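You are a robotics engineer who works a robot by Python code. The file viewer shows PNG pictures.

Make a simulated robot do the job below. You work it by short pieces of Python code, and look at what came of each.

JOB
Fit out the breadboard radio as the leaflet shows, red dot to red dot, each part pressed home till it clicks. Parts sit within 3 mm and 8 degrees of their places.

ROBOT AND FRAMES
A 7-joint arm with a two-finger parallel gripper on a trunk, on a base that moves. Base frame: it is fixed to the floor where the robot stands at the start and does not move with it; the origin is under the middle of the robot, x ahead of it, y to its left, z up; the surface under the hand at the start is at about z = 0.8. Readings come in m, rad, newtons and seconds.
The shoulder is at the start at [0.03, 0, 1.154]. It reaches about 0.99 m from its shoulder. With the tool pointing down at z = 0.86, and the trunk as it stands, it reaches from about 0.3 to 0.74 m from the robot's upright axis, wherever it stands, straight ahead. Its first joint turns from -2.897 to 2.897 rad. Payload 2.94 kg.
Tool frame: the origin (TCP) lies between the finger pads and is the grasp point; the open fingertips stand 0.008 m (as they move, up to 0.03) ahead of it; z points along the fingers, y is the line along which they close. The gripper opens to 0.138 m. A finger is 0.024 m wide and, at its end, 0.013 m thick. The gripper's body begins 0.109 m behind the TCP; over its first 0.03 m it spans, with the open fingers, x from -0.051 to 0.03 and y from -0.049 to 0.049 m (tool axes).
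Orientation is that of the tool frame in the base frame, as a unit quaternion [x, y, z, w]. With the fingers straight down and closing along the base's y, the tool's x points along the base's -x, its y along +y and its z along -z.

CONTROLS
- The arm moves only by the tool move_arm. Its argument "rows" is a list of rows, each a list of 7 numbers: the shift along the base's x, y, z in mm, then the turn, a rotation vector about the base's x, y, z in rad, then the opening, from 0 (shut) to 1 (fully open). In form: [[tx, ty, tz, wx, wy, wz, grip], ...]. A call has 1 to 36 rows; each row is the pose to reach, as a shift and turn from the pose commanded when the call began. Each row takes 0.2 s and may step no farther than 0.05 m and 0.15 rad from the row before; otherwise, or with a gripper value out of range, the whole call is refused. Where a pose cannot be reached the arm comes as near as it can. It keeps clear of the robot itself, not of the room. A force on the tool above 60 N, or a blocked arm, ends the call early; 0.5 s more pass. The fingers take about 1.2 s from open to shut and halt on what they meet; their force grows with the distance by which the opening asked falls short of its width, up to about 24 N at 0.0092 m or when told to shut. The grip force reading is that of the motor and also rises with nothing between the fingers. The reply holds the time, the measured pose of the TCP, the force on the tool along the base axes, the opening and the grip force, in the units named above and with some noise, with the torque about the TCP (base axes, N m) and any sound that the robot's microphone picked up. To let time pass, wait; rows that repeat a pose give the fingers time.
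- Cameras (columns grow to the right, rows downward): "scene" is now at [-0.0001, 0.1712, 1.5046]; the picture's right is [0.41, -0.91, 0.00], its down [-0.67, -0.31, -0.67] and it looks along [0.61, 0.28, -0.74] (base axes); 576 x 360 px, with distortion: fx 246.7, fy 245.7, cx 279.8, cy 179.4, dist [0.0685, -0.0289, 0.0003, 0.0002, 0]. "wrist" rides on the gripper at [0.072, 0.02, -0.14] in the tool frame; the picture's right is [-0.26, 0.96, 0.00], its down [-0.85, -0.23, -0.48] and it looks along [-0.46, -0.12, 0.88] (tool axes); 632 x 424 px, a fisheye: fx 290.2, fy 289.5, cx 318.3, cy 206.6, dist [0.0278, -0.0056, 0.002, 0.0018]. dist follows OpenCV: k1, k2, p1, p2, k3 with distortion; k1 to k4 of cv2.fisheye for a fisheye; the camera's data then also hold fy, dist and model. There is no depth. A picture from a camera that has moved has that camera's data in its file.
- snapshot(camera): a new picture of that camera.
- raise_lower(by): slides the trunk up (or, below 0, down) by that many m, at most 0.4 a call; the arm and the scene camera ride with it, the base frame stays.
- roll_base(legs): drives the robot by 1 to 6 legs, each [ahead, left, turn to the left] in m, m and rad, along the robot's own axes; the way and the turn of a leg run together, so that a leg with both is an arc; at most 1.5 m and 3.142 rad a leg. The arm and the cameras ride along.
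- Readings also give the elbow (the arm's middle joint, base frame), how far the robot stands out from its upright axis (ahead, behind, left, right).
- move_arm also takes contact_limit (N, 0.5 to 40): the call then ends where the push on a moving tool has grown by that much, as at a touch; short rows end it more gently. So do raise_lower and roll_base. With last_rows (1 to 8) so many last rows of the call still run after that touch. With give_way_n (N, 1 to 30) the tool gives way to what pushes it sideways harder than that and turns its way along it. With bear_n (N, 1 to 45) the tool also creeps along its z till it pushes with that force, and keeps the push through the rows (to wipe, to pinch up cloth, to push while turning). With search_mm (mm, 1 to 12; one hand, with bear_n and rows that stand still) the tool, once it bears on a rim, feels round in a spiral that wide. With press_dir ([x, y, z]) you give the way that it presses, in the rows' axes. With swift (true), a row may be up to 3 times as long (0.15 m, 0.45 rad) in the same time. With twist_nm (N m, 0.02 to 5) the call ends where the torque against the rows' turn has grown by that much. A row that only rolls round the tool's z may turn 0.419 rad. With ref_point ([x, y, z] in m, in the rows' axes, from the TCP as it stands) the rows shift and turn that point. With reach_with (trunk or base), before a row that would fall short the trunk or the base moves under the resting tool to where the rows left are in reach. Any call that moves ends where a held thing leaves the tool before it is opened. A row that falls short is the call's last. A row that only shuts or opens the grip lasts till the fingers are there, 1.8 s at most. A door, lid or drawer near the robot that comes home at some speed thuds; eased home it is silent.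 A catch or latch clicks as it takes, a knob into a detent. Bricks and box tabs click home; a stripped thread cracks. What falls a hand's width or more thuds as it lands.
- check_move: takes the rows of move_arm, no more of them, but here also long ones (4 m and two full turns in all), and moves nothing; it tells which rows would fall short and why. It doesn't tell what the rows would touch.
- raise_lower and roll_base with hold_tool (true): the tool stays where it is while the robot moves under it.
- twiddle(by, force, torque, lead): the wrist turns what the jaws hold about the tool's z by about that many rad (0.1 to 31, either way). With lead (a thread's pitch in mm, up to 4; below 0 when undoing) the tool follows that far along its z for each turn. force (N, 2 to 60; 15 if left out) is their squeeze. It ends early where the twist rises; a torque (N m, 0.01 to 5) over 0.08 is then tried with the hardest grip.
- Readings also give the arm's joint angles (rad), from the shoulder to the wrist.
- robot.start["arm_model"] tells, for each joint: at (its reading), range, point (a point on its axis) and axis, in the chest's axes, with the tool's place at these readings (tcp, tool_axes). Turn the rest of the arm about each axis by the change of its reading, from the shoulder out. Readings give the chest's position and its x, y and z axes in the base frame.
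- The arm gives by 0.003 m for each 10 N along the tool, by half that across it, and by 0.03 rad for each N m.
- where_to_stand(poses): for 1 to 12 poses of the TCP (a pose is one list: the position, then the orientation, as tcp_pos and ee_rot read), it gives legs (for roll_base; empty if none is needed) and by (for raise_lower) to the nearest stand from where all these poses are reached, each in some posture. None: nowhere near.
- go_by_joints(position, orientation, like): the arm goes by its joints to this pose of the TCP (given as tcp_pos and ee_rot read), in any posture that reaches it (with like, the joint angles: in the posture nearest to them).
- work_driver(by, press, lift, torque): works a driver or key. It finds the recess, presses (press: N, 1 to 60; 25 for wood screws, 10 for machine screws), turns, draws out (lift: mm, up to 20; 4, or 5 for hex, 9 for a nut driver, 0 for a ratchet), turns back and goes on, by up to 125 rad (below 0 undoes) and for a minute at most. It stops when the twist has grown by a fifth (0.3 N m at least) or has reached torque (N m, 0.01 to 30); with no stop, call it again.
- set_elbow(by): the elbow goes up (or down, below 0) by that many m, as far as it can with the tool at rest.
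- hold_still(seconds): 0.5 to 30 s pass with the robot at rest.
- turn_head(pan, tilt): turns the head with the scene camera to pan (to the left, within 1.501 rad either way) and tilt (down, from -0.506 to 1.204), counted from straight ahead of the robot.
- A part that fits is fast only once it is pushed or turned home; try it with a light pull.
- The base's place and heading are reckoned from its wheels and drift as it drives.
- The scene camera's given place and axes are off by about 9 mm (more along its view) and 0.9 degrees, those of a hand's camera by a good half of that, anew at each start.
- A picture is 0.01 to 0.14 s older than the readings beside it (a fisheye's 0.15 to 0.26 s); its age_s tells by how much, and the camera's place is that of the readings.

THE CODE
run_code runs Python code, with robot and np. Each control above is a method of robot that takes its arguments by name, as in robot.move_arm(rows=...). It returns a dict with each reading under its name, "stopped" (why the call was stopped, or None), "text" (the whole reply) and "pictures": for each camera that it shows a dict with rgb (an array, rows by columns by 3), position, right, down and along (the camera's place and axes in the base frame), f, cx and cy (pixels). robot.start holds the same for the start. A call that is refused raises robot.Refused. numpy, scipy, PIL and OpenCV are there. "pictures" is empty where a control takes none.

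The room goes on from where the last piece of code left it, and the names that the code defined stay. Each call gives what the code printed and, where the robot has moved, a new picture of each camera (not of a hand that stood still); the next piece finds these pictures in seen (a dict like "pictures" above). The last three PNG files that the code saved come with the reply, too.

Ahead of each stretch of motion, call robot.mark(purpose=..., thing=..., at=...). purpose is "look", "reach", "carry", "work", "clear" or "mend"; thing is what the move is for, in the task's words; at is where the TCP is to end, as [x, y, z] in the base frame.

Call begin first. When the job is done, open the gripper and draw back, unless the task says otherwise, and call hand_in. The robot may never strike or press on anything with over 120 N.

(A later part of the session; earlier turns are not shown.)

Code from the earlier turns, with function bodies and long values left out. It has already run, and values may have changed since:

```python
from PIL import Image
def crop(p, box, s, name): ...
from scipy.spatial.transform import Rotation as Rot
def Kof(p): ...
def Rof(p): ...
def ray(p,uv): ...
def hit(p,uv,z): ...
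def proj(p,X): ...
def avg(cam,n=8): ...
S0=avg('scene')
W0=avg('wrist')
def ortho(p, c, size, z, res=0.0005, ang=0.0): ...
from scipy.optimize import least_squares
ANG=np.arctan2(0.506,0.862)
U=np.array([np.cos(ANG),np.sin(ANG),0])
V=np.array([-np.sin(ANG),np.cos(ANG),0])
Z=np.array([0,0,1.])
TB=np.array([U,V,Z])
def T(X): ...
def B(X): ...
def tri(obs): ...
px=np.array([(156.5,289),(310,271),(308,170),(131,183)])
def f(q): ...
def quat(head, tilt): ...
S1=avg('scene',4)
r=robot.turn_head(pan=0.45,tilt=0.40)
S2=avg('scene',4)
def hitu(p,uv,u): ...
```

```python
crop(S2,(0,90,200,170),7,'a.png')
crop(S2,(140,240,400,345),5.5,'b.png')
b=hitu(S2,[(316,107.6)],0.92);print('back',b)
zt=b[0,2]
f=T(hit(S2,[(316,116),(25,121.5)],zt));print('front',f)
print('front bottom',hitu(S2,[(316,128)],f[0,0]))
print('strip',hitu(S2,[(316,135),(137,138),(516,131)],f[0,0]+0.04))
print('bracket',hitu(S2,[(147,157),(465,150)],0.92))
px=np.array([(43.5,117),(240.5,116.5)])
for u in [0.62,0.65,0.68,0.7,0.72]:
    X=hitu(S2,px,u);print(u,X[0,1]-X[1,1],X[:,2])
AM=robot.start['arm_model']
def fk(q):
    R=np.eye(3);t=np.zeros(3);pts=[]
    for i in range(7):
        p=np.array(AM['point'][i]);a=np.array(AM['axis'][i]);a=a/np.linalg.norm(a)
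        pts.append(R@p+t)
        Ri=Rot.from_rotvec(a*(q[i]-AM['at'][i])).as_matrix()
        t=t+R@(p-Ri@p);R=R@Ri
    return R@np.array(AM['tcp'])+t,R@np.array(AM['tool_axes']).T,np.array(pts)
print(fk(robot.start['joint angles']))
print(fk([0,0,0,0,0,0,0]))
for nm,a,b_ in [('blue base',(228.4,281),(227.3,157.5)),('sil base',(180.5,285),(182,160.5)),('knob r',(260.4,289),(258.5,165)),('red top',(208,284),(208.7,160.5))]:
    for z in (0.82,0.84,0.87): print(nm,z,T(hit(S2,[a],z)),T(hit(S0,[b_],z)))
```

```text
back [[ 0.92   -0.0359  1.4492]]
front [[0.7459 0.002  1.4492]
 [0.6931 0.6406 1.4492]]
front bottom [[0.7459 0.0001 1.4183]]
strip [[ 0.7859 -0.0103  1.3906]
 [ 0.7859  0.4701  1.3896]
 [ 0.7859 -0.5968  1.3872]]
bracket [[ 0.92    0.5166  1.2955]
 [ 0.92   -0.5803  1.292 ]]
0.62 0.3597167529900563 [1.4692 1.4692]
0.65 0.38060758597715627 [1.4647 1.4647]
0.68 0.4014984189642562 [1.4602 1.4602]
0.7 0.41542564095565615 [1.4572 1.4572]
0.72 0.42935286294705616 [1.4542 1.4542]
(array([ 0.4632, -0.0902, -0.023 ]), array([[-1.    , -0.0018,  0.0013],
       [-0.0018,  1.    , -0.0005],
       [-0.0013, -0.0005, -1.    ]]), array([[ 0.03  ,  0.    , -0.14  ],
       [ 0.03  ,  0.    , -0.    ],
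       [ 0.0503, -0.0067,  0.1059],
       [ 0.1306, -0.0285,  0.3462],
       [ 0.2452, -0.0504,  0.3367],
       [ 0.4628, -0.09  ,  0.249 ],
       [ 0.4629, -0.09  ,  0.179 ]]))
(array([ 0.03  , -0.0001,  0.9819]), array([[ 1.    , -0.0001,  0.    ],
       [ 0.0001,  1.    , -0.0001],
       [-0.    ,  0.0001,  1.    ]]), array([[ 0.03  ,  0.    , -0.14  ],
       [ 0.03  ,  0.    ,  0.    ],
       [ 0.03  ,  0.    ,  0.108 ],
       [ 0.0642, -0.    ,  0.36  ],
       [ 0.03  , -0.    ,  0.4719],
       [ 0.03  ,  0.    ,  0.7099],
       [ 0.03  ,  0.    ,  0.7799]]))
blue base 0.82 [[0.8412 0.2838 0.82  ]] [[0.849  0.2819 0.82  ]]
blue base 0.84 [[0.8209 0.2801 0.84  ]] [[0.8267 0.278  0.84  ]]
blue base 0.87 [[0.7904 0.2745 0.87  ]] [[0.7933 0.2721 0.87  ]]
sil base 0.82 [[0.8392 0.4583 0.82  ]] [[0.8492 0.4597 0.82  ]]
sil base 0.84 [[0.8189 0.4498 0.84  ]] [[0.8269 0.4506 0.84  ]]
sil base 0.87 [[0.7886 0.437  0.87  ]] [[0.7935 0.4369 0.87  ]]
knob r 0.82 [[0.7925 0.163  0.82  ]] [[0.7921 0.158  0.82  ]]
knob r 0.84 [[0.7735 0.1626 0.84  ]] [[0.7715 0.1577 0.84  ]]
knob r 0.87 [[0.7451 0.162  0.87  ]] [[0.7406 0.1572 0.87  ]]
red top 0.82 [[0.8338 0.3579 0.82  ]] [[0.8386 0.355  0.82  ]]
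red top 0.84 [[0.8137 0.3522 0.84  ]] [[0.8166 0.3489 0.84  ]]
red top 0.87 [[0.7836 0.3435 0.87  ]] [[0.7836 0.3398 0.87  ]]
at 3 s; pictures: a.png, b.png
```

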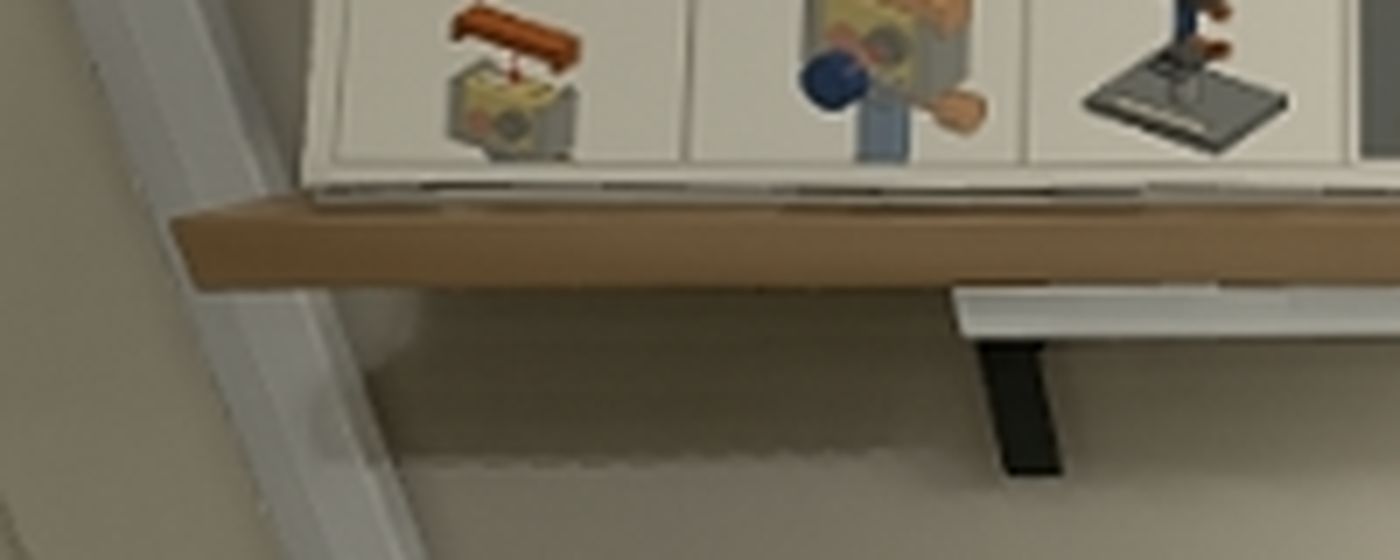

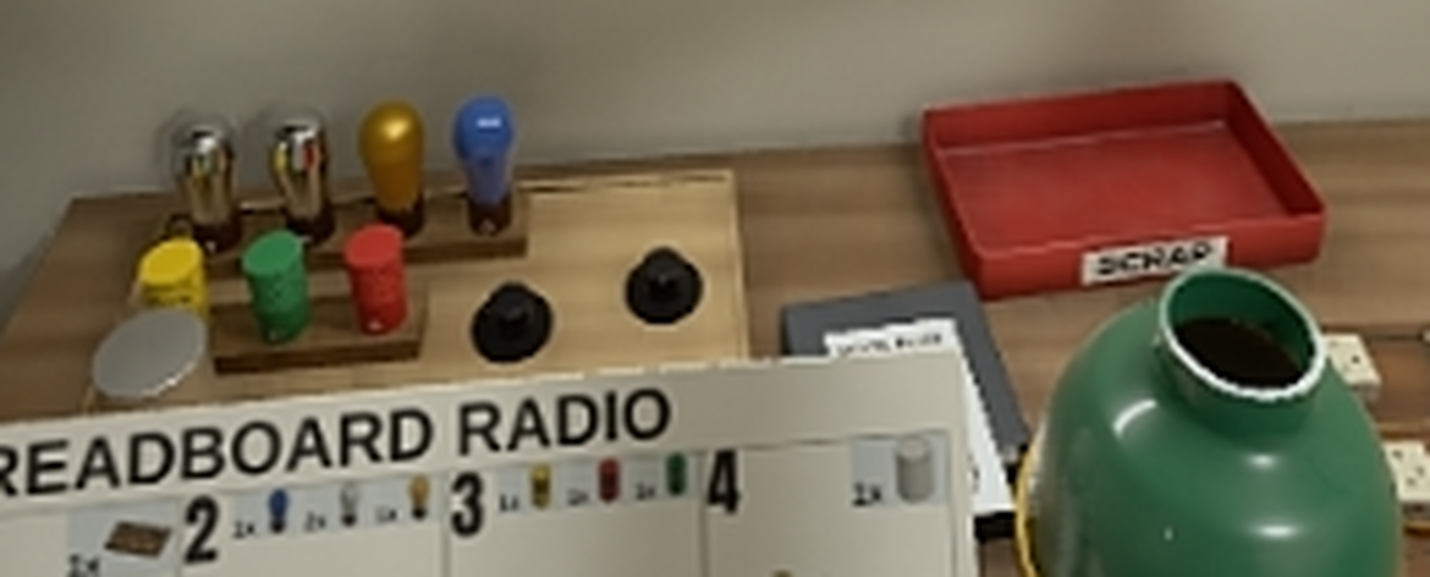

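```python
from scipy.spatial.transform import Slerp
from scipy.interpolate import PchipInterpolator
ST={'r':robot.start,'grip':1.0,'cmd':(np.array(robot.start['tcp_pos']),Rot.from_quat(robot.start['ee_rot']))}
LOG=[]
def upd(r,resync=False):
    ST['r']=r;LOG.append({k:v for k,v in r.items() if k!='pictures'})
    if resync or r['stopped']: ST['cmd']=(np.array(r['tcp_pos']),Rot.from_quat(r['ee_rot']))
    return r
def cur(): return np.array(ST['r']['tcp_pos']),Rot.from_quat(ST['r']['ee_rot'])
def brief(r):
    std={'stopped','text','time_s','tcp_pos','ee_rot','contact_force','torque','gripper_width','gripper_force','joint angles','elbow','trunk travel left (down, up)','robot x, y, heading','stands out','chest position','chest axes','head pan, tilt','pictures'}
    b=r['robot x, y, heading']
    print('t',r['time_s'],'stop',r['stopped'],'tcpT',T(r['tcp_pos']),'F',T(r['contact_force']).round(1),'Tq',T(r['torque']).round(2),'w',r['gripper_width'],'gf',r['gripper_force'])
    print('   q',r['joint angles'],'elbowT',T(r['elbow']).round(3),'baseT',T([b[0],b[1],0])[:2],b[2],'chest z',r['chest position'][2],{k:v for k,v in r.items() if k not in std})
    ex=[l for l in r['text'].split('\n') if l.split(':')[0] not in std]
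    if ex: print('   ',ex)
def plan(wps,vmax=0.04,wmax=0.11,blend=0.03,nmin=2):
    # wps: list of (pos,Rot,grip) absolute; returns rows
    p0,R0=ST['cmd'];P=[p0]+[np.array(w[0],float) for w in wps];Rs=[R0]+[w[1] for w in wps];G=[ST['grip']]+[w[2] for w in wps]
    seg=[max(np.linalg.norm(P[i+1]-P[i])/vmax,(Rs[i+1]*Rs[i].inv()).magnitude()/wmax,1e-3) for i in range(len(wps))]
    s=np.r_[0,np.cumsum(seg)];L=s[-1];n=max(int(np.ceil(L+2)),nmin)
    w=np.minimum(np.minimum(np.arange(1,n+1),np.arange(n,0,-1))/3,1);ss=np.cumsum(w)/w.sum()*L;ss[-1]=L
    sl=Slerp(s,Rot.concatenate(Rs));P=np.array(P);rows=[]
    for x in ss:
        h=min(blend/vmax,x,L-x);xs=np.clip(np.linspace(x-h,x+h,9),0,L)
        p=np.array([np.interp(xs,s,P[:,k]).mean() for k in range(3)])
        rows.append([float(a) for a in list((p-p0)*1000)+list((sl(min(x,L))*R0.inv()).as_rotvec())+[np.clip(np.interp(x,s,G),0,1)]])
    return rows
def go(wps,vmax=0.04,wmax=0.11,blend=0.03,nmin=2,check=True,**kw):
    rows=plan(wps,vmax,wmax,blend,nmin)
    r=robot.move_arm(rows=rows,**kw)
    ST['cmd']=(np.array(wps[-1][0],float),wps[-1][1]);ST['grip']=wps[-1][2]
    upd(r);brief(r);return r
VIEWS={}
def view(name,n=6,cam='wrist'):
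    rs=[robot.snapshot(camera=cam) for i in range(n)]
    ps=[r['pictures'][cam] for r in rs]
    p=dict(ps[-1]); p['rgb']=np.clip(np.mean([q['rgb'].astype(float) for q in ps],0)+.5,0,255).astype(np.uint8)
    for k in ['position','right','down','along']: p[k]=np.mean([q[k] for q in ps],0)
    p['diff']=float(np.abs(ps[0]['rgb'].astype(float)-ps[-1]['rgb']).mean())
    if 'tcp_pos' in rs[0]:
        p['tcp']=np.mean([r['tcp_pos'] for r in rs],0);p['R']=Rot.from_quat([r['ee_rot'] for r in rs]).mean();p['w']=np.mean([r['gripper_width'] for r in rs])
    else:
        p['tcp'],p['R']=cur();p['w']=ST['r']['gripper_width']
    VIEWS[name]=p;return p
w=view('start');print(w['tcp'],w['diff'],robot.snapshot(camera='wrist')['text'])
robot.mark(purpose="reach",thing="amber valve",at=list(map(float,B([0.83,0.34,0.89]))))
r=upd(robot.raise_lower(by=0.06),True);brief(r)
TILT=0.35
wps=[([0.69,0.0,1.06],quat(0,TILT),0.55)]
print(robot.check_move(rows=plan(wps))['text'])
go(wps)
w=view('b0');crop(w,(0,0,632,424),2.2,'a.png')
```

```text
[ 0.4628 -0.0905  1.1305] 1.4740628234217021 taken
t 4.1 stop None tcpT [ 0.354  -0.3124  1.1901] F [0.5 0.6 0.1] Tq [ 0.01  0.   -0.01] w 0.1377 gf 0.0
   q [0.311, 0.201, 0.12, 1.752, -0.026, 1.19, -0.183] elbowT [ 0.099 -0.089  1.56 ] baseT [ 0.0025 -0.0027] -0.002 chest z 1.2145 {}
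every row is in reach
t 6.3 stop None tcpT [ 0.5932 -0.3487  1.0614] F [-1.   0.6  0.1] Tq [ 0.    0.   -0.01] w 0.0754 gf 0.0
   q [0.07, 0.675, 0.108, 1.457, -0.115, 0.665, 0.082] elbowT [ 0.237 -0.153  1.472] baseT [ 0.0025 -0.0027] -0.002 chest z 1.2144 {"joints allow a turn about the tool's z of": [3.665, -3.665]}
    ["joints allow a turn about the tool's z of: [3.665, -3.665]"]
at 6 s; pictures: scene, wrist, a.png
```

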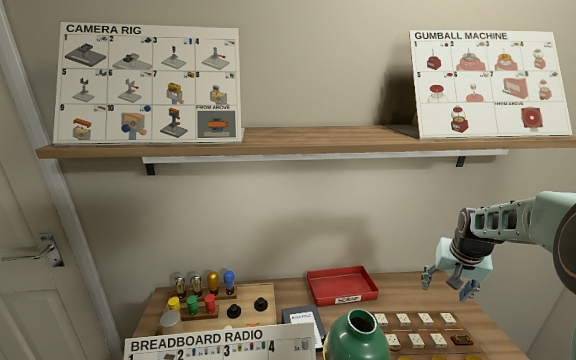

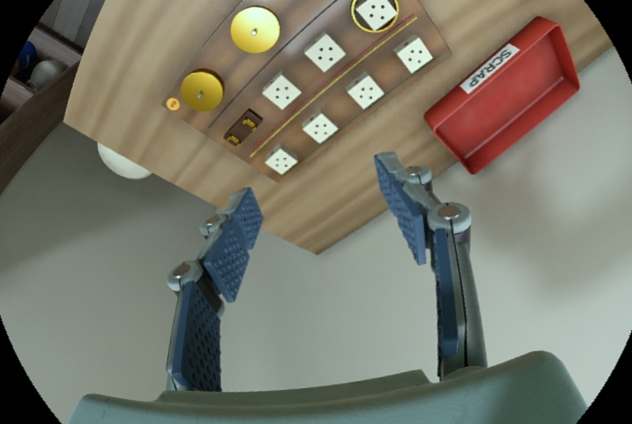

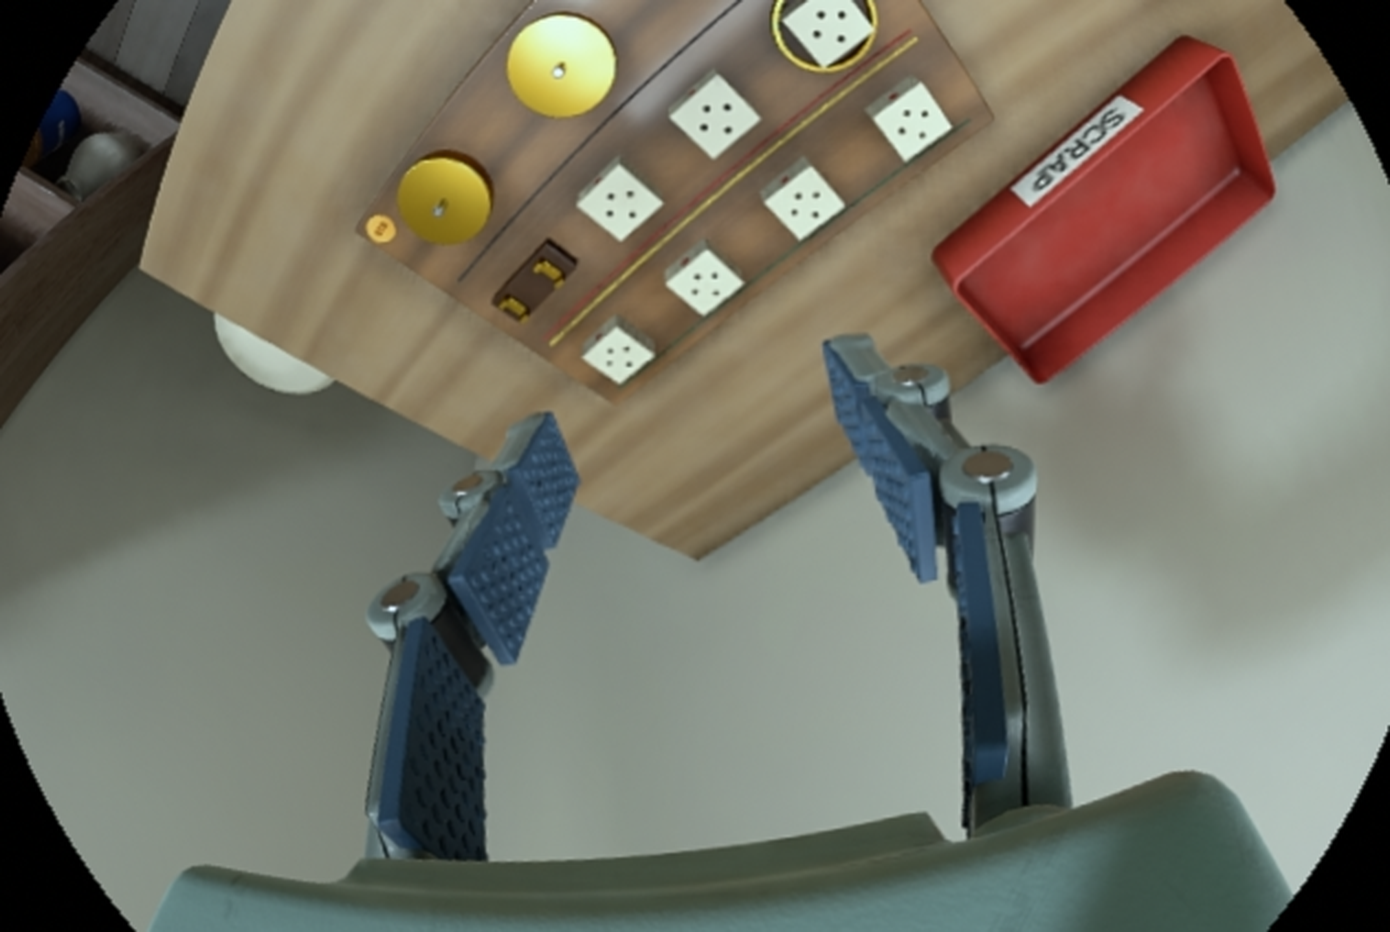

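```python
from PIL import ImageDraw
def zoom(p,box,s,name,pts=None,lines=None,grid=10,gain=1.0,gamma=1.0):
    x0,y0,x1,y1=[int(round(a)) for a in box]
    a=(255*np.clip(p['rgb']/255.*gain,0,1)**gamma).astype(np.uint8)
    im=Image.fromarray(a).crop((x0,y0,x1,y1)).resize((int((x1-x0)*s),int((y1-y0)*s)),Image.BICUBIC)
    d=ImageDraw.Draw(im);m=lambda q:((q[0]+.5-x0)*s,(q[1]+.5-y0)*s)
    if grid:
        for x in range(-(-x0//grid)*grid,x1,grid): X=m((x,0))[0];d.line([(X,0),(X,6)],fill='cyan');d.text((X-8,7),str(x),fill='cyan')
        for y in range(-(-y0//grid)*grid,y1,grid): Y=m((0,y))[1];d.line([(0,Y),(6,Y)],fill='cyan');d.text((8,Y-5),str(y),fill='cyan')
    if pts is not None:
        for q in pts: X,Y=m(q);d.ellipse([X-1.5,Y-1.5,X+1.5,Y+1.5],fill='magenta')
    for l in (lines or []): d.line([m(q) for q in l],fill='cyan')
    if name: im.save(name)
    return im
b0=VIEWS['b0']
zoom(b0,(160,0,460,190),5,'a.png')
pairs={'s4':((375,286),(281,160.5)),'s3':((405.3,265),(320,128.5)),'s2':((437.3,242),(365.3,92)),'c3':((385.3,242.8),(281.5,92)),'c2':((416,219.5),(324.5,53.3))}
for k,(a,b_) in pairs.items():
    X,e=tri([(W0,a),(b0,b_)]);print(k,T(X),e)
def camtool(p):
    R=p['R'].as_matrix();return R.T@(p['position']-p['tcp']),R.T@Rof(p)
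print(camtool(b0));print(camtool(VIEWS['start']))
def tp(p,X): return p['tcp']+p['R'].apply(np.array(X,float))
for nm,zt,fn in [('start',0.008,'b.png'),('b0',0.024,'c.png')]:
    p=VIEWS[nm];w=p['w']/2
    L=[proj(p,tp(p,[[.012,s*w,zt-0.03],[.012,s*w,zt],[-.012,s*w,zt],[-.012,s*w,zt-.03]])) for s in (1,-1)]
    zoom(p,(120,130,560,350),3.4,fn,lines=L,grid=20)
```

```text
s4 [ 0.6644 -0.4676  0.8522] [array([ 0.6, -1.5]), array([-0.8,  2.2])]
s3 [ 0.6663 -0.3932  0.853 ] [array([ 0.5, -0.8]), array([-0.7,  1.2])]
s2 [ 0.6663 -0.3178  0.8563] [array([ 0.4, -0.3]), array([-0.6,  0.5])]
c3 [ 0.5968 -0.3881  0.8505] [array([ 0.7, -0.9]), array([-1. ,  1.5])]
c2 [ 0.5993 -0.3194  0.8503] [array([ 0.4, -0.4]), array([-0.7,  0.7])]
(array([ 0.0741,  0.0205, -0.1395]), array([[-0.2617, -0.8482, -0.4604],
       [ 0.9651, -0.23  , -0.1247],
       [-0.0002, -0.4769,  0.8789]]))
(array([ 0.0728,  0.0188, -0.1404]), array([[-0.2621, -0.8489, -0.4589],
       [ 0.965 , -0.2305, -0.1247],
       [ 0.0002, -0.4755,  0.8797]]))
at 6 s; pictures: a.png, b.png, c.png
```

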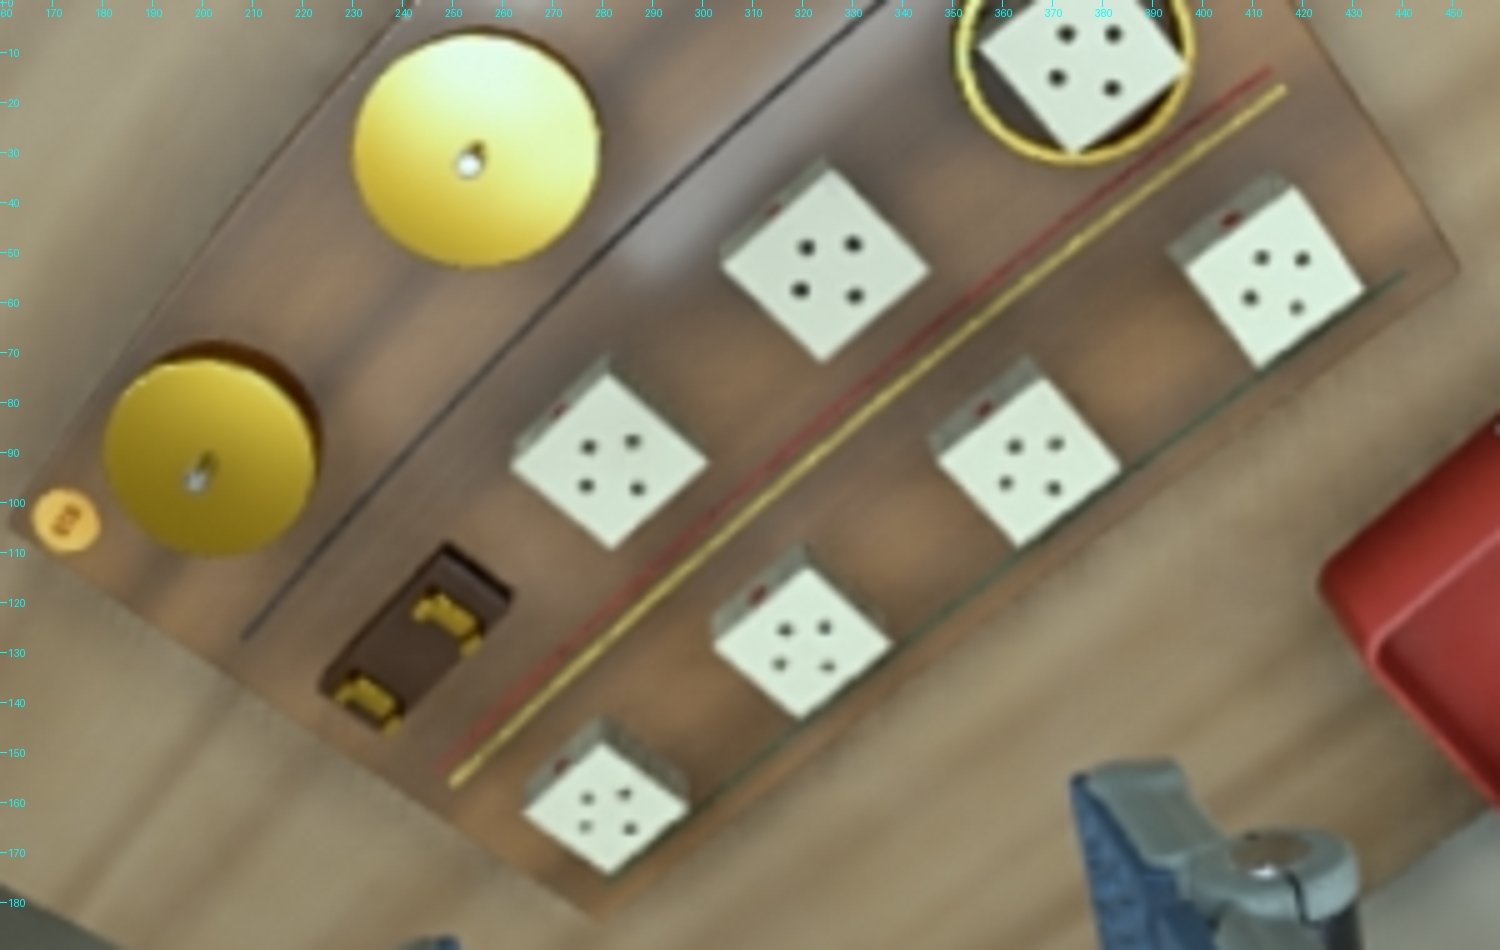

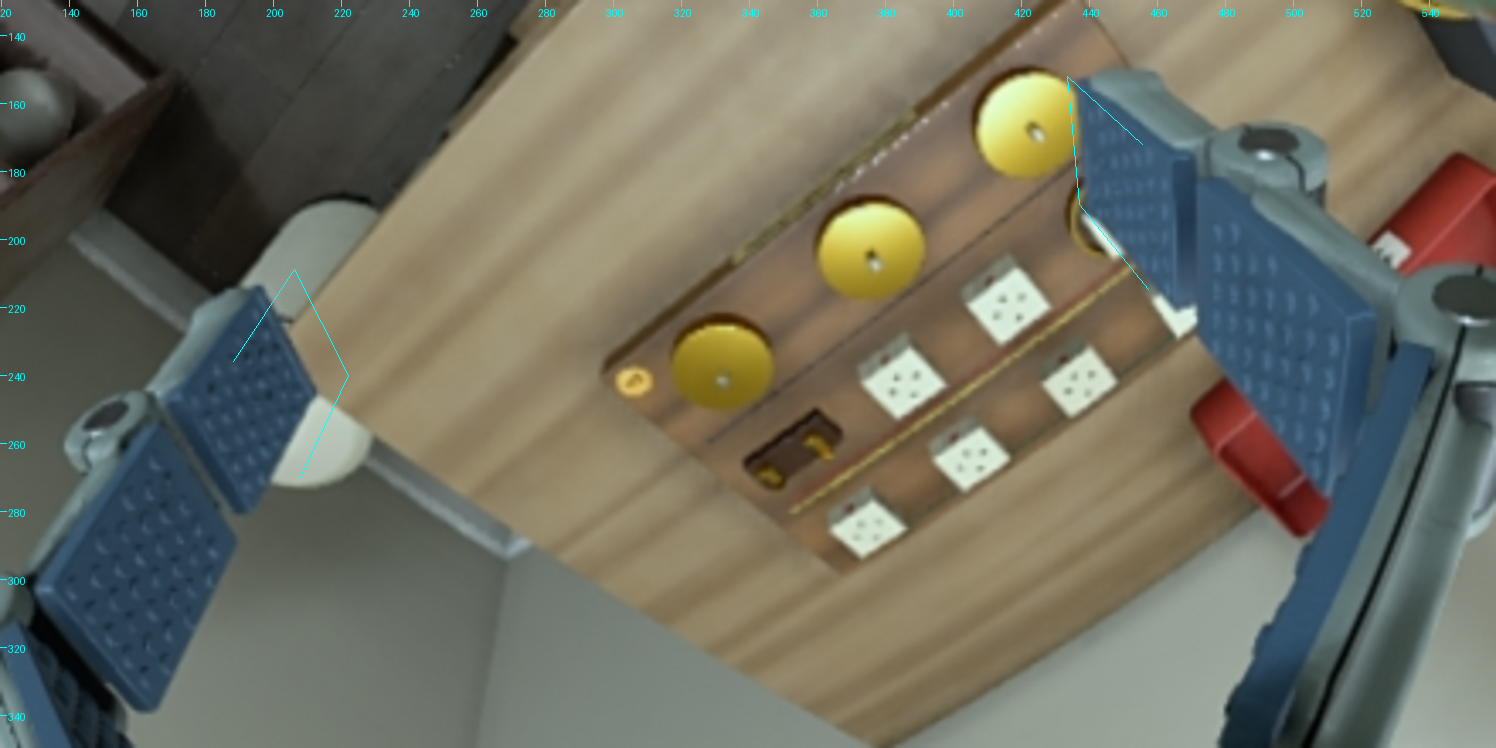

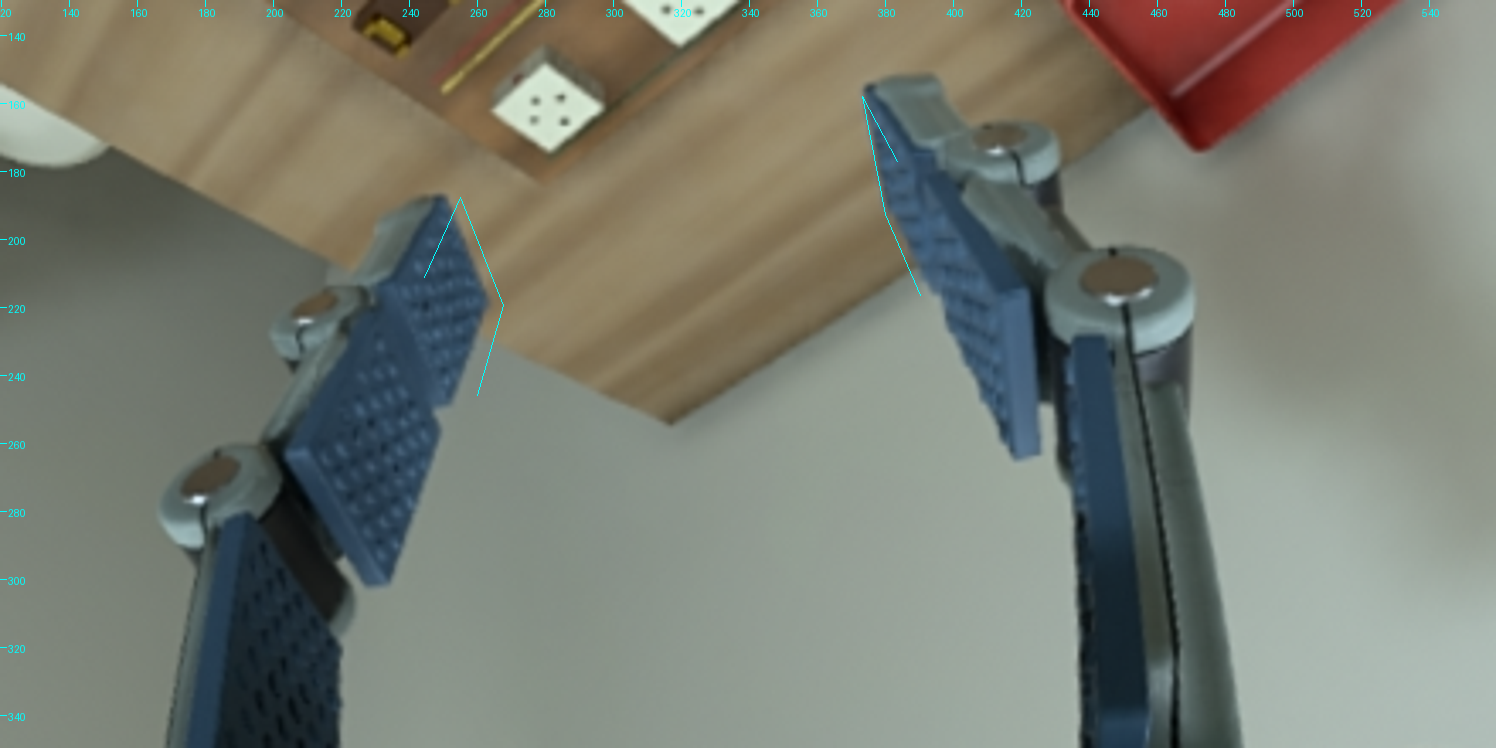

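```python
CT0,CR0=camtool(VIEWS['start'])
u_,s_,vt_=np.linalg.svd(CR0);CR0=u_@vt_
def view(name,n=6,cam='wrist'):
    rs=[robot.snapshot(camera=cam) for i in range(n+1)][1:]
    ps=[r['pictures'][cam] for r in rs]
    p=dict(ps[-1]); p['rgb']=np.clip(np.mean([q['rgb'].astype(float) for q in ps],0)+.5,0,255).astype(np.uint8)
    for k in ['position','right','down','along']: p[k]=np.mean([q[k] for q in ps],0)
    p['drift']=float(np.linalg.norm(ps[0]['position']-ps[-1]['position']))
    if cam=='wrist':
        p['R']=Rot.from_matrix(Rof(p)@CR0.T);p['tcp']=p['position']-p['R'].apply(CT0);p['w']=ST['r']['gripper_width']
    VIEWS[name]=p;return p
b0=view('b0',8);print(b0['tcp'],b0['drift'],(b0['R']*quat(0,TILT).inv()).as_rotvec())
def basepose():
    b=ST['r']['robot x, y, heading'];return np.array([b[0],b[1],0]),b[2]
def drive(legs,**kw):
    p0,h0=basepose();r=robot.roll_base(legs=[[float(a) for a in l] for l in legs],**kw);upd(r,True);brief(r);return r
robot.mark(purpose="reach",thing="amber valve",at=list(map(float,B([0.83,0.34,0.89]))))
robot.turn_head(pan=0.0,tilt=0.72)
drive([[0,0,ANG+0.002],[0.03,0.25,0]])
t0=view('t0');print(T(t0['tcp']),t0['drift']);crop(t0,(0,0,632,424),2.2,'a.png')
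S3=view('S3',4,'scene');crop(S3,(0,0,576,360),2.5,'b.png')
```

```text
[0.6873 0.0013 1.0603] 0.0 [-0.0019  0.0006 -0.002 ]
t 11.7 stop None tcpT [0.7189 0.2473 1.0617] F [-0.5  0.6 -1. ] Tq [-0.04  0.01  0.01] w 0.0754 gf 0.0
   q [0.07, 0.674, 0.108, 1.461, -0.115, 0.663, 0.082] elbowT [0.311 0.235 1.473] baseT [0.0288 0.2479] 0.527 chest z 1.214 {}
[0.7185 0.2496 1.0612] 0.0
at 12 s; pictures: scene, wrist, a.png, b.png
```

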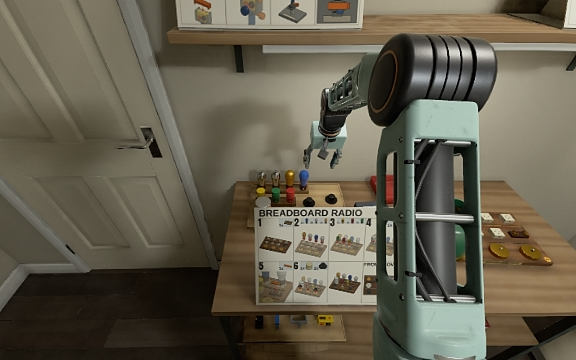

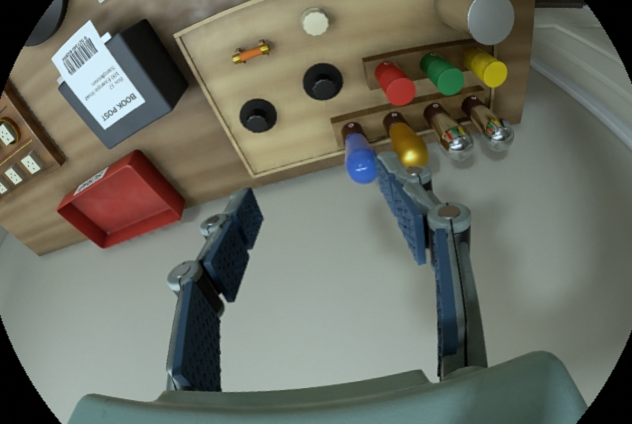

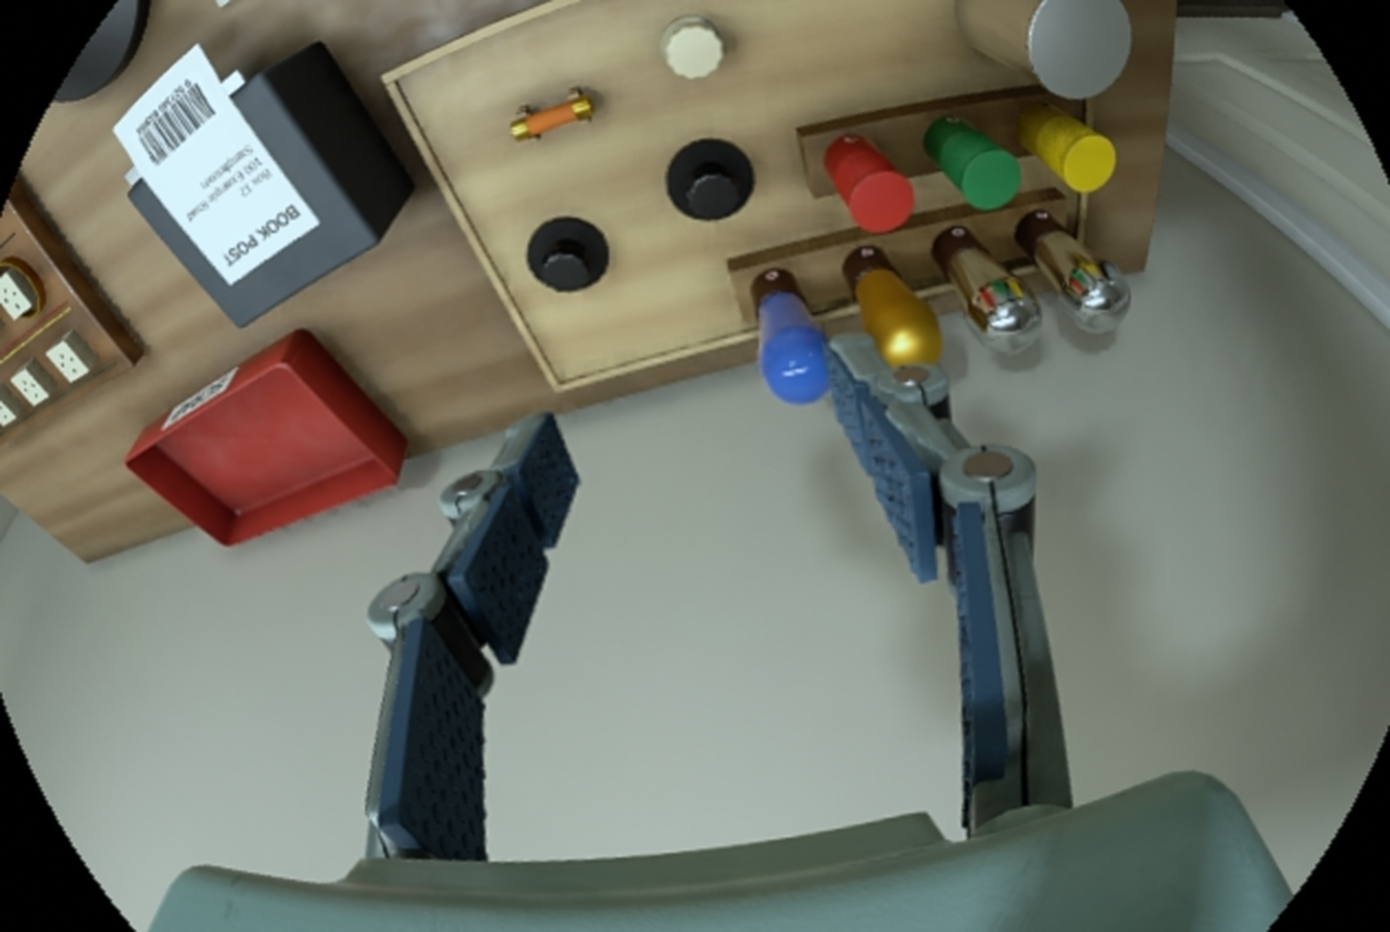

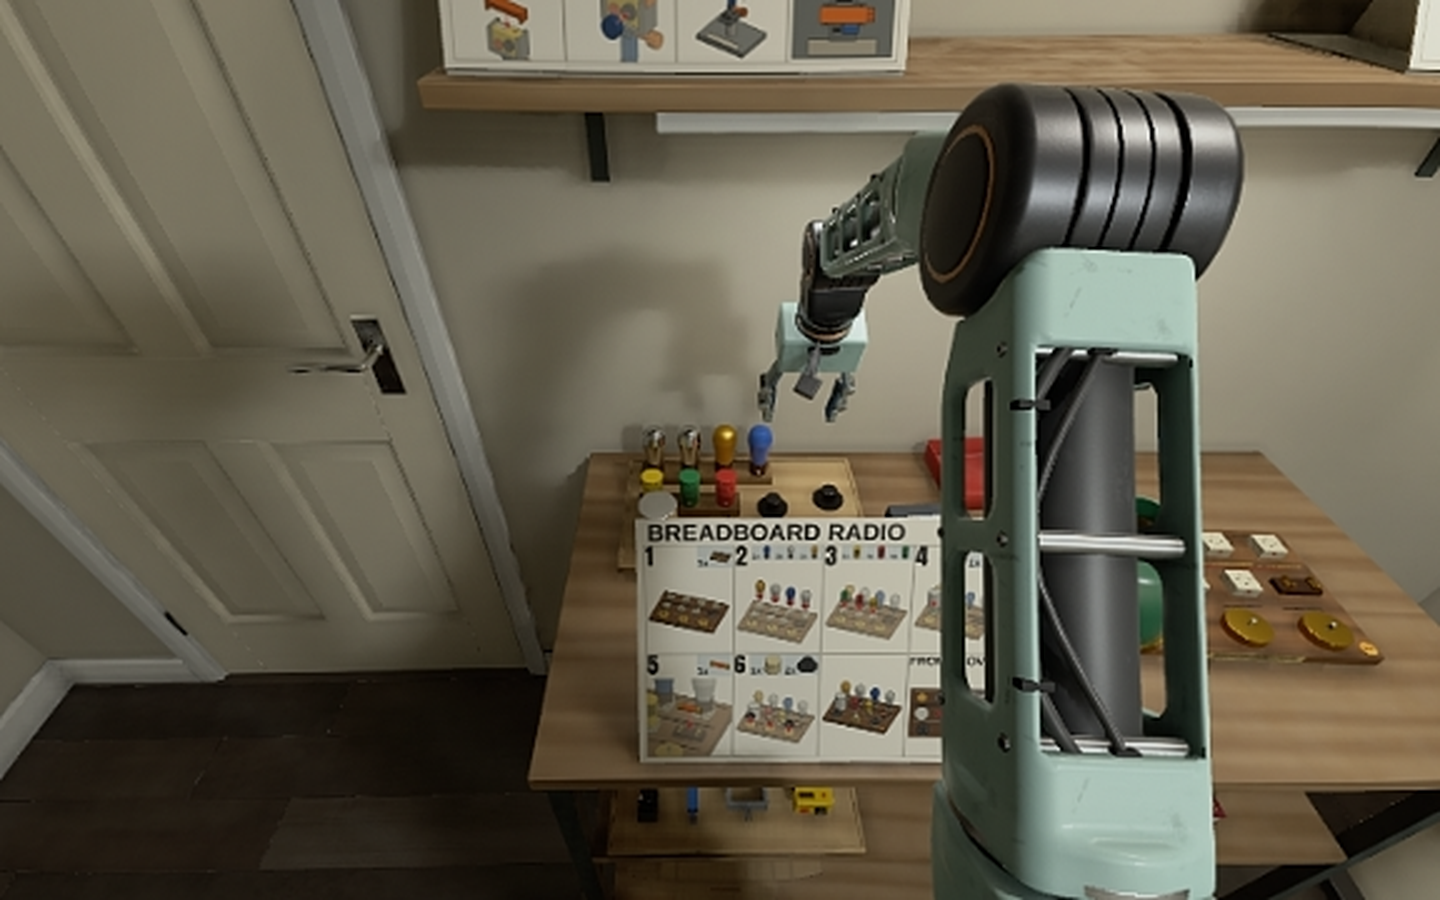

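```python
p_,R_=cur()
print(R_.inv().apply(t0['position']-p_), (t0['R']*R_.inv()).as_rotvec(), seen['wrist']['position'],t0['position'])
print(ST['r']['text'])
print(ST['r']['pictures'].keys(), [ (k,v['position']) for k,v in ST['r']['pictures'].items()])
r=ST['r'];f_=fk(r['joint angles']);print(np.array(r['chest position'])+np.array(r['chest axes']).T@f_[0])
zoom(t0,(320,0,530,190),6,'a.png')
zoom(t0,(215,0,355,140),8,'b.png',gamma=0.6)
Image.fromarray(ortho(t0,B([0.76,0.3,0]),(0.5,0.36),0.825,0.0004,ANG)).save('c.png')
```

```text
[ 0.0734  0.0211 -0.1401] [ 0.0014  0.0003 -0.0019] [0.3833 0.5367 1.1684] [0.3833 0.5367 1.1684]
time_s: 11.7
tcp_pos: [0.4948, 0.5772, 1.0617]
ee_rot: [-0.258, 0.95, 0.044, 0.167]
contact_force: [-0.7, 0.3, -1.0]
torque: [-0.04, -0.01, 0.01]
gripper_width: 0.0754
gripper_force: 0.0
joint angles: [0.07, 0.674, 0.108, 1.461, -0.115, 0.663, 0.082]
elbow: [0.1495, 0.3599, 1.4726]
trunk travel left (down, up): [-0.434, 0.02]
robot x, y, heading: [-0.1007, 0.2284, 0.527]
stands out: [0.709, 0.283, 0.283, 0.283]
chest position: [-0.1002, 0.2291, 1.214]
chest axes: [[0.8631, 0.505, 0.0001], [-0.505, 0.8631, -0.0009], [-0.0005, 0.0007, 1.0]]
head pan, tilt: [0.0, 0.723]
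dict_keys([]) []
[0.4935 0.577  1.0615]
at 12 s; pictures: a.png, b.png, c.png
```

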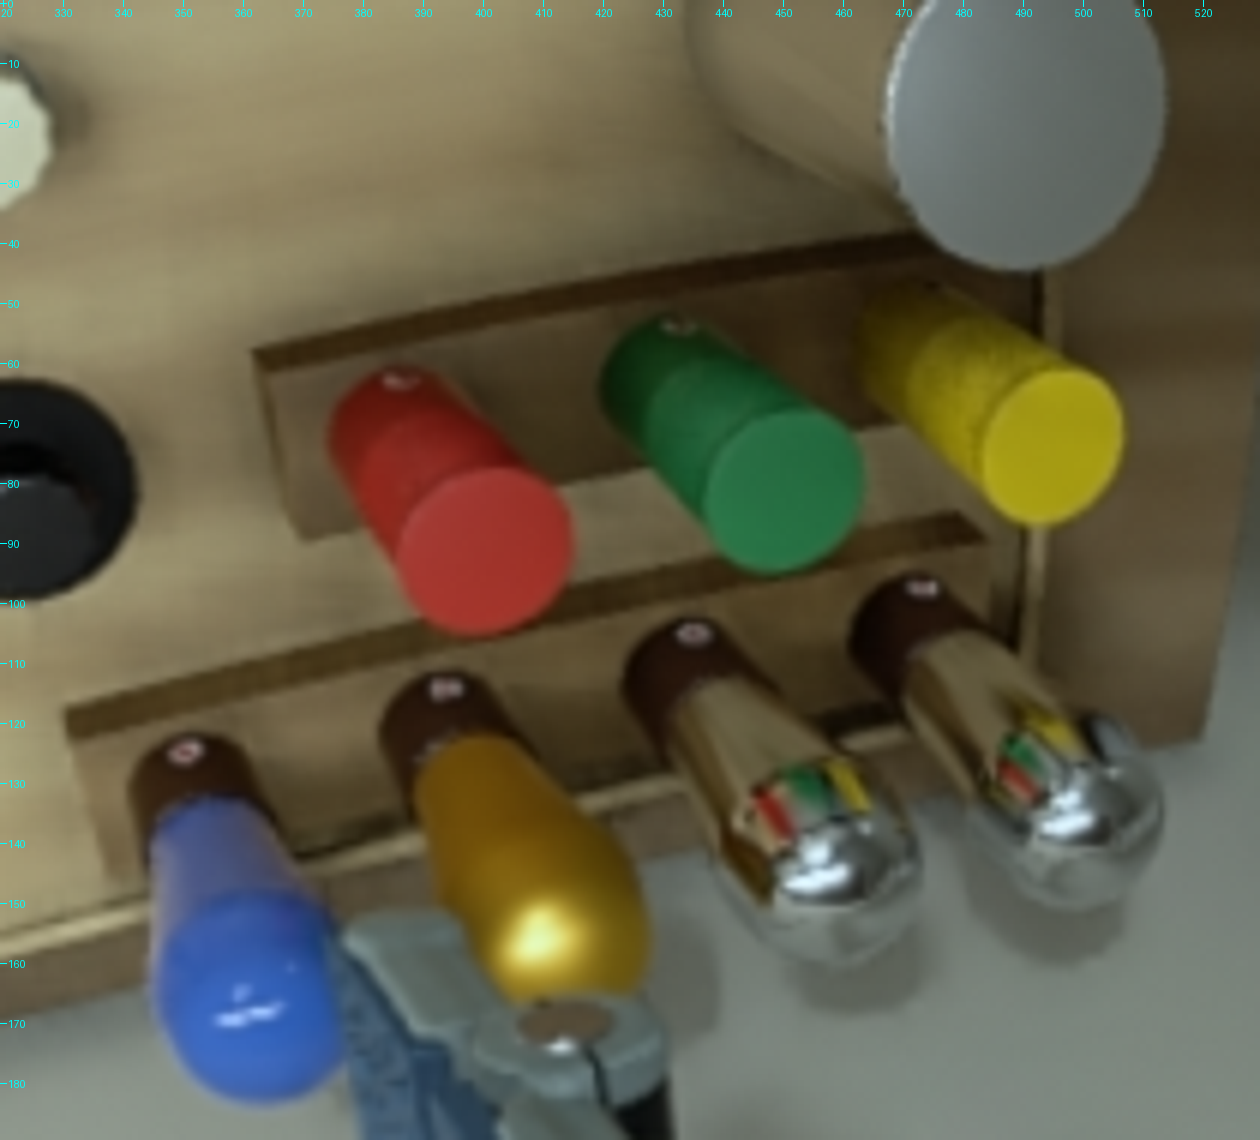

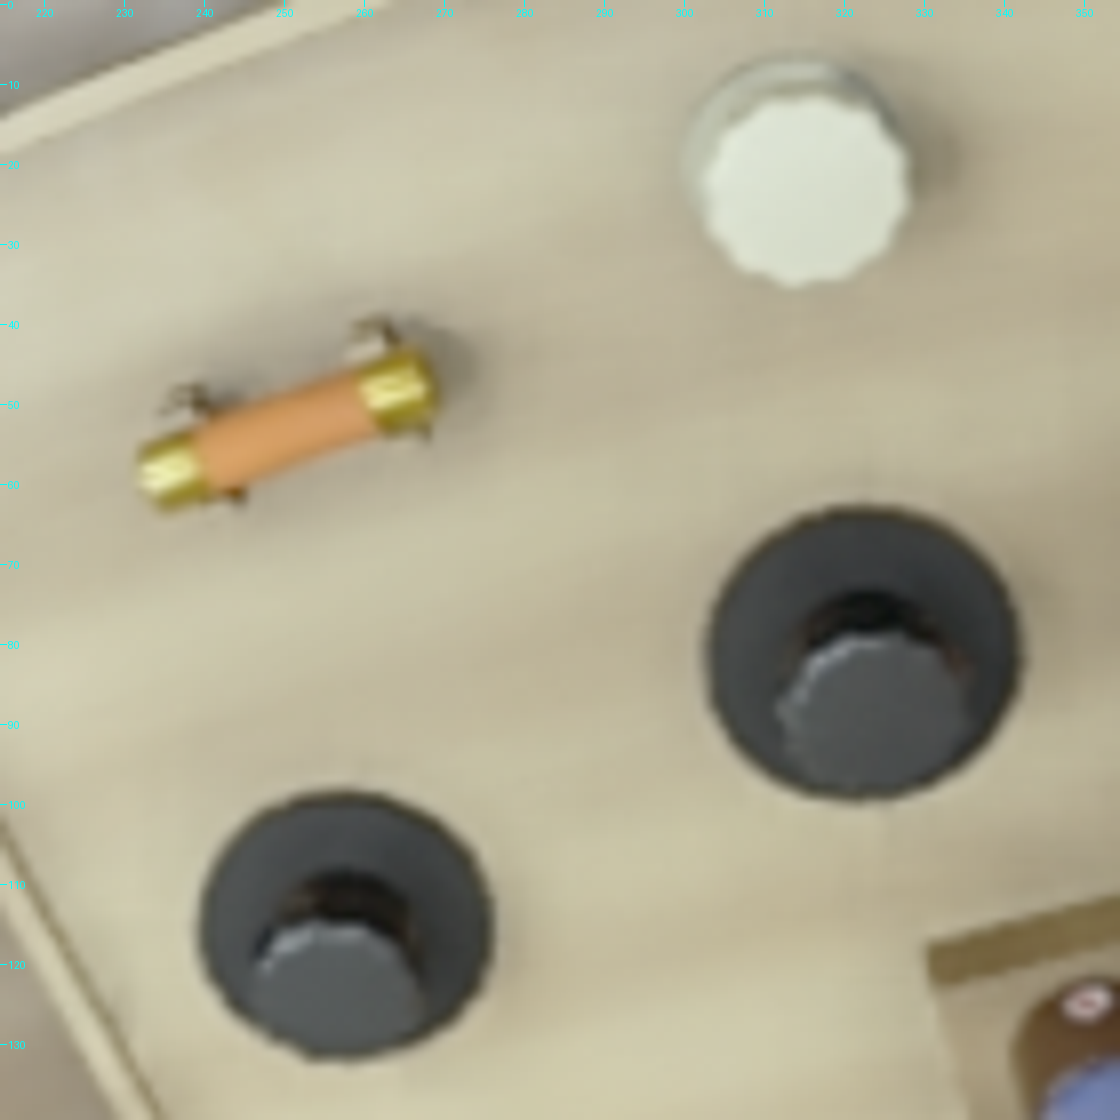

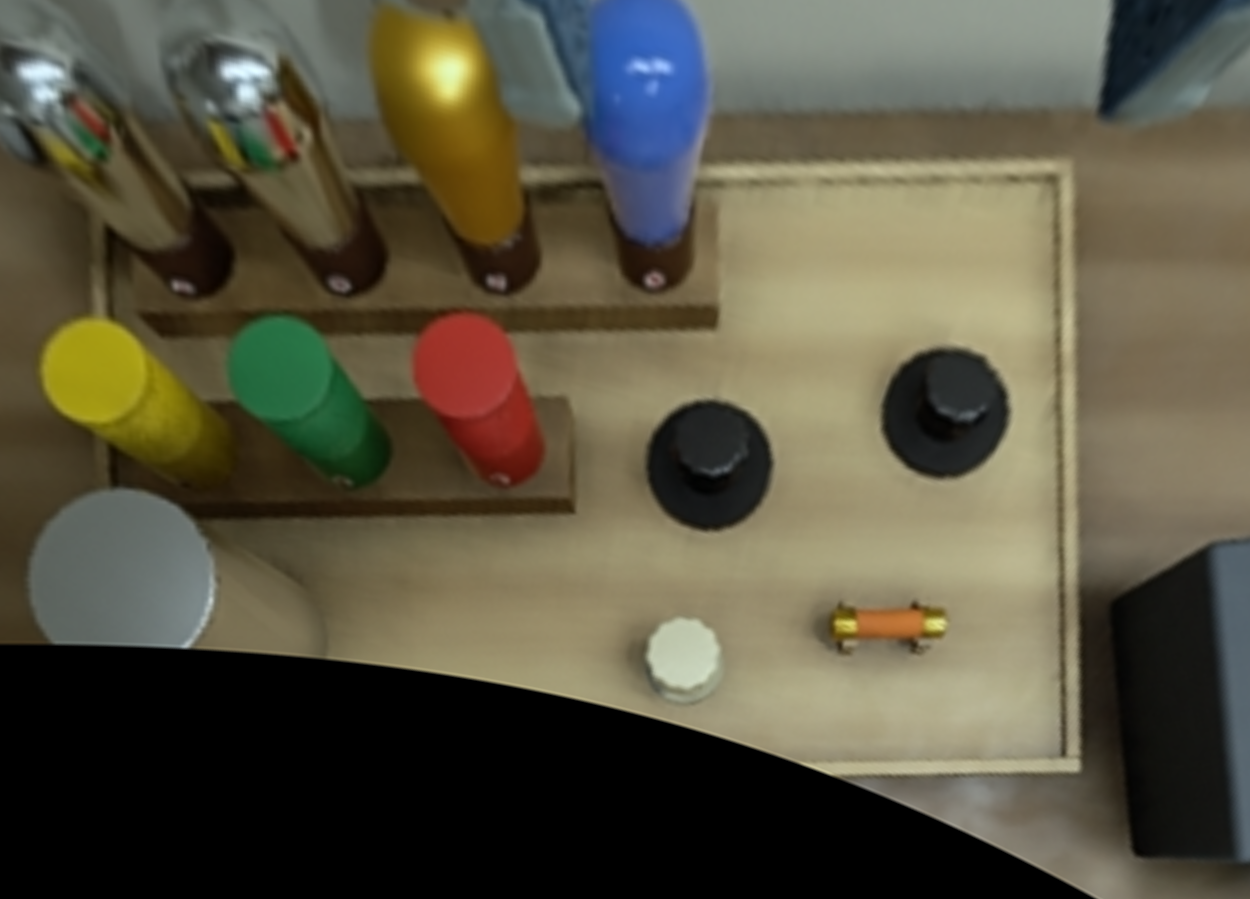

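```python
for z in (0.81,0.82,0.83):
    b=T(hit(t0,[(351.5,130.5),(393.5,120.5),(433.5,112.5),(470.5,105.5)],z));print(b)
    c=hitu(t0,[(362,167),(411,153),(455,144),(496,134)],b[0,0]);print('  bulb',c, np.linalg.norm(c[0]-T(t0['position']))*17/290)
zoom(S3,(240,160,350,215),12,'a.png')
for a,b_ in [((303.3,188),(350.3,124.7)),((289.7,188),(394,114.3))]:
    X,e=tri([(S3,a),(t0,b_)]);print(T(X),e)
print('table corner',T(hit(t0,[(40,255.5),(520,123)],0.8)))
print('table edge S3',T(hit(S3,[(211.5,312),(370,313)],0.8)))
```

```text
[[0.8479 0.2888 0.81  ]
 [0.8476 0.3535 0.81  ]
 [0.8485 0.4178 0.81  ]
 [0.8486 0.4821 0.81  ]]
  bulb [[0.8479 0.2874 0.8945]
 [0.8479 0.3537 0.8899]
 [0.8479 0.4153 0.8915]
 [0.8479 0.481  0.889 ]] 0.02159887560026818
[[0.8411 0.2883 0.82  ]
 [0.8408 0.3511 0.82  ]
 [0.8416 0.4136 0.82  ]
 [0.8418 0.4761 0.82  ]]
  bulb [[0.8411 0.2869 0.9021]
 [0.8411 0.3513 0.8976]
 [0.8411 0.4112 0.8992]
 [0.8411 0.4751 0.8968]] 0.02099622840159999
[[0.8342 0.2877 0.83  ]
 [0.8339 0.3488 0.83  ]
 [0.8347 0.4095 0.83  ]
 [0.8349 0.4702 0.83  ]]
  bulb [[0.8342 0.2864 0.9097]
 [0.8342 0.3489 0.9054]
 [0.8342 0.4071 0.907 ]
 [0.8342 0.4692 0.9046]] 0.020393581202931794
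[0.806  0.2847 0.856 ] [array([-0.4, -0.2]), array([-1.5, -0.5])]
[0.8037 0.3421 0.8586] [array([-0.3, -0.3]), array([-1.2, -0.8])]
table corner [[ 0.9275 -0.6428  0.8   ]
 [ 0.9117  0.6008  0.8   ]]
table edge S3 [[0.3377 0.5817 0.8   ]
 [0.3358 0.1218 0.8   ]]
at 12 s; pictures: a.png
```

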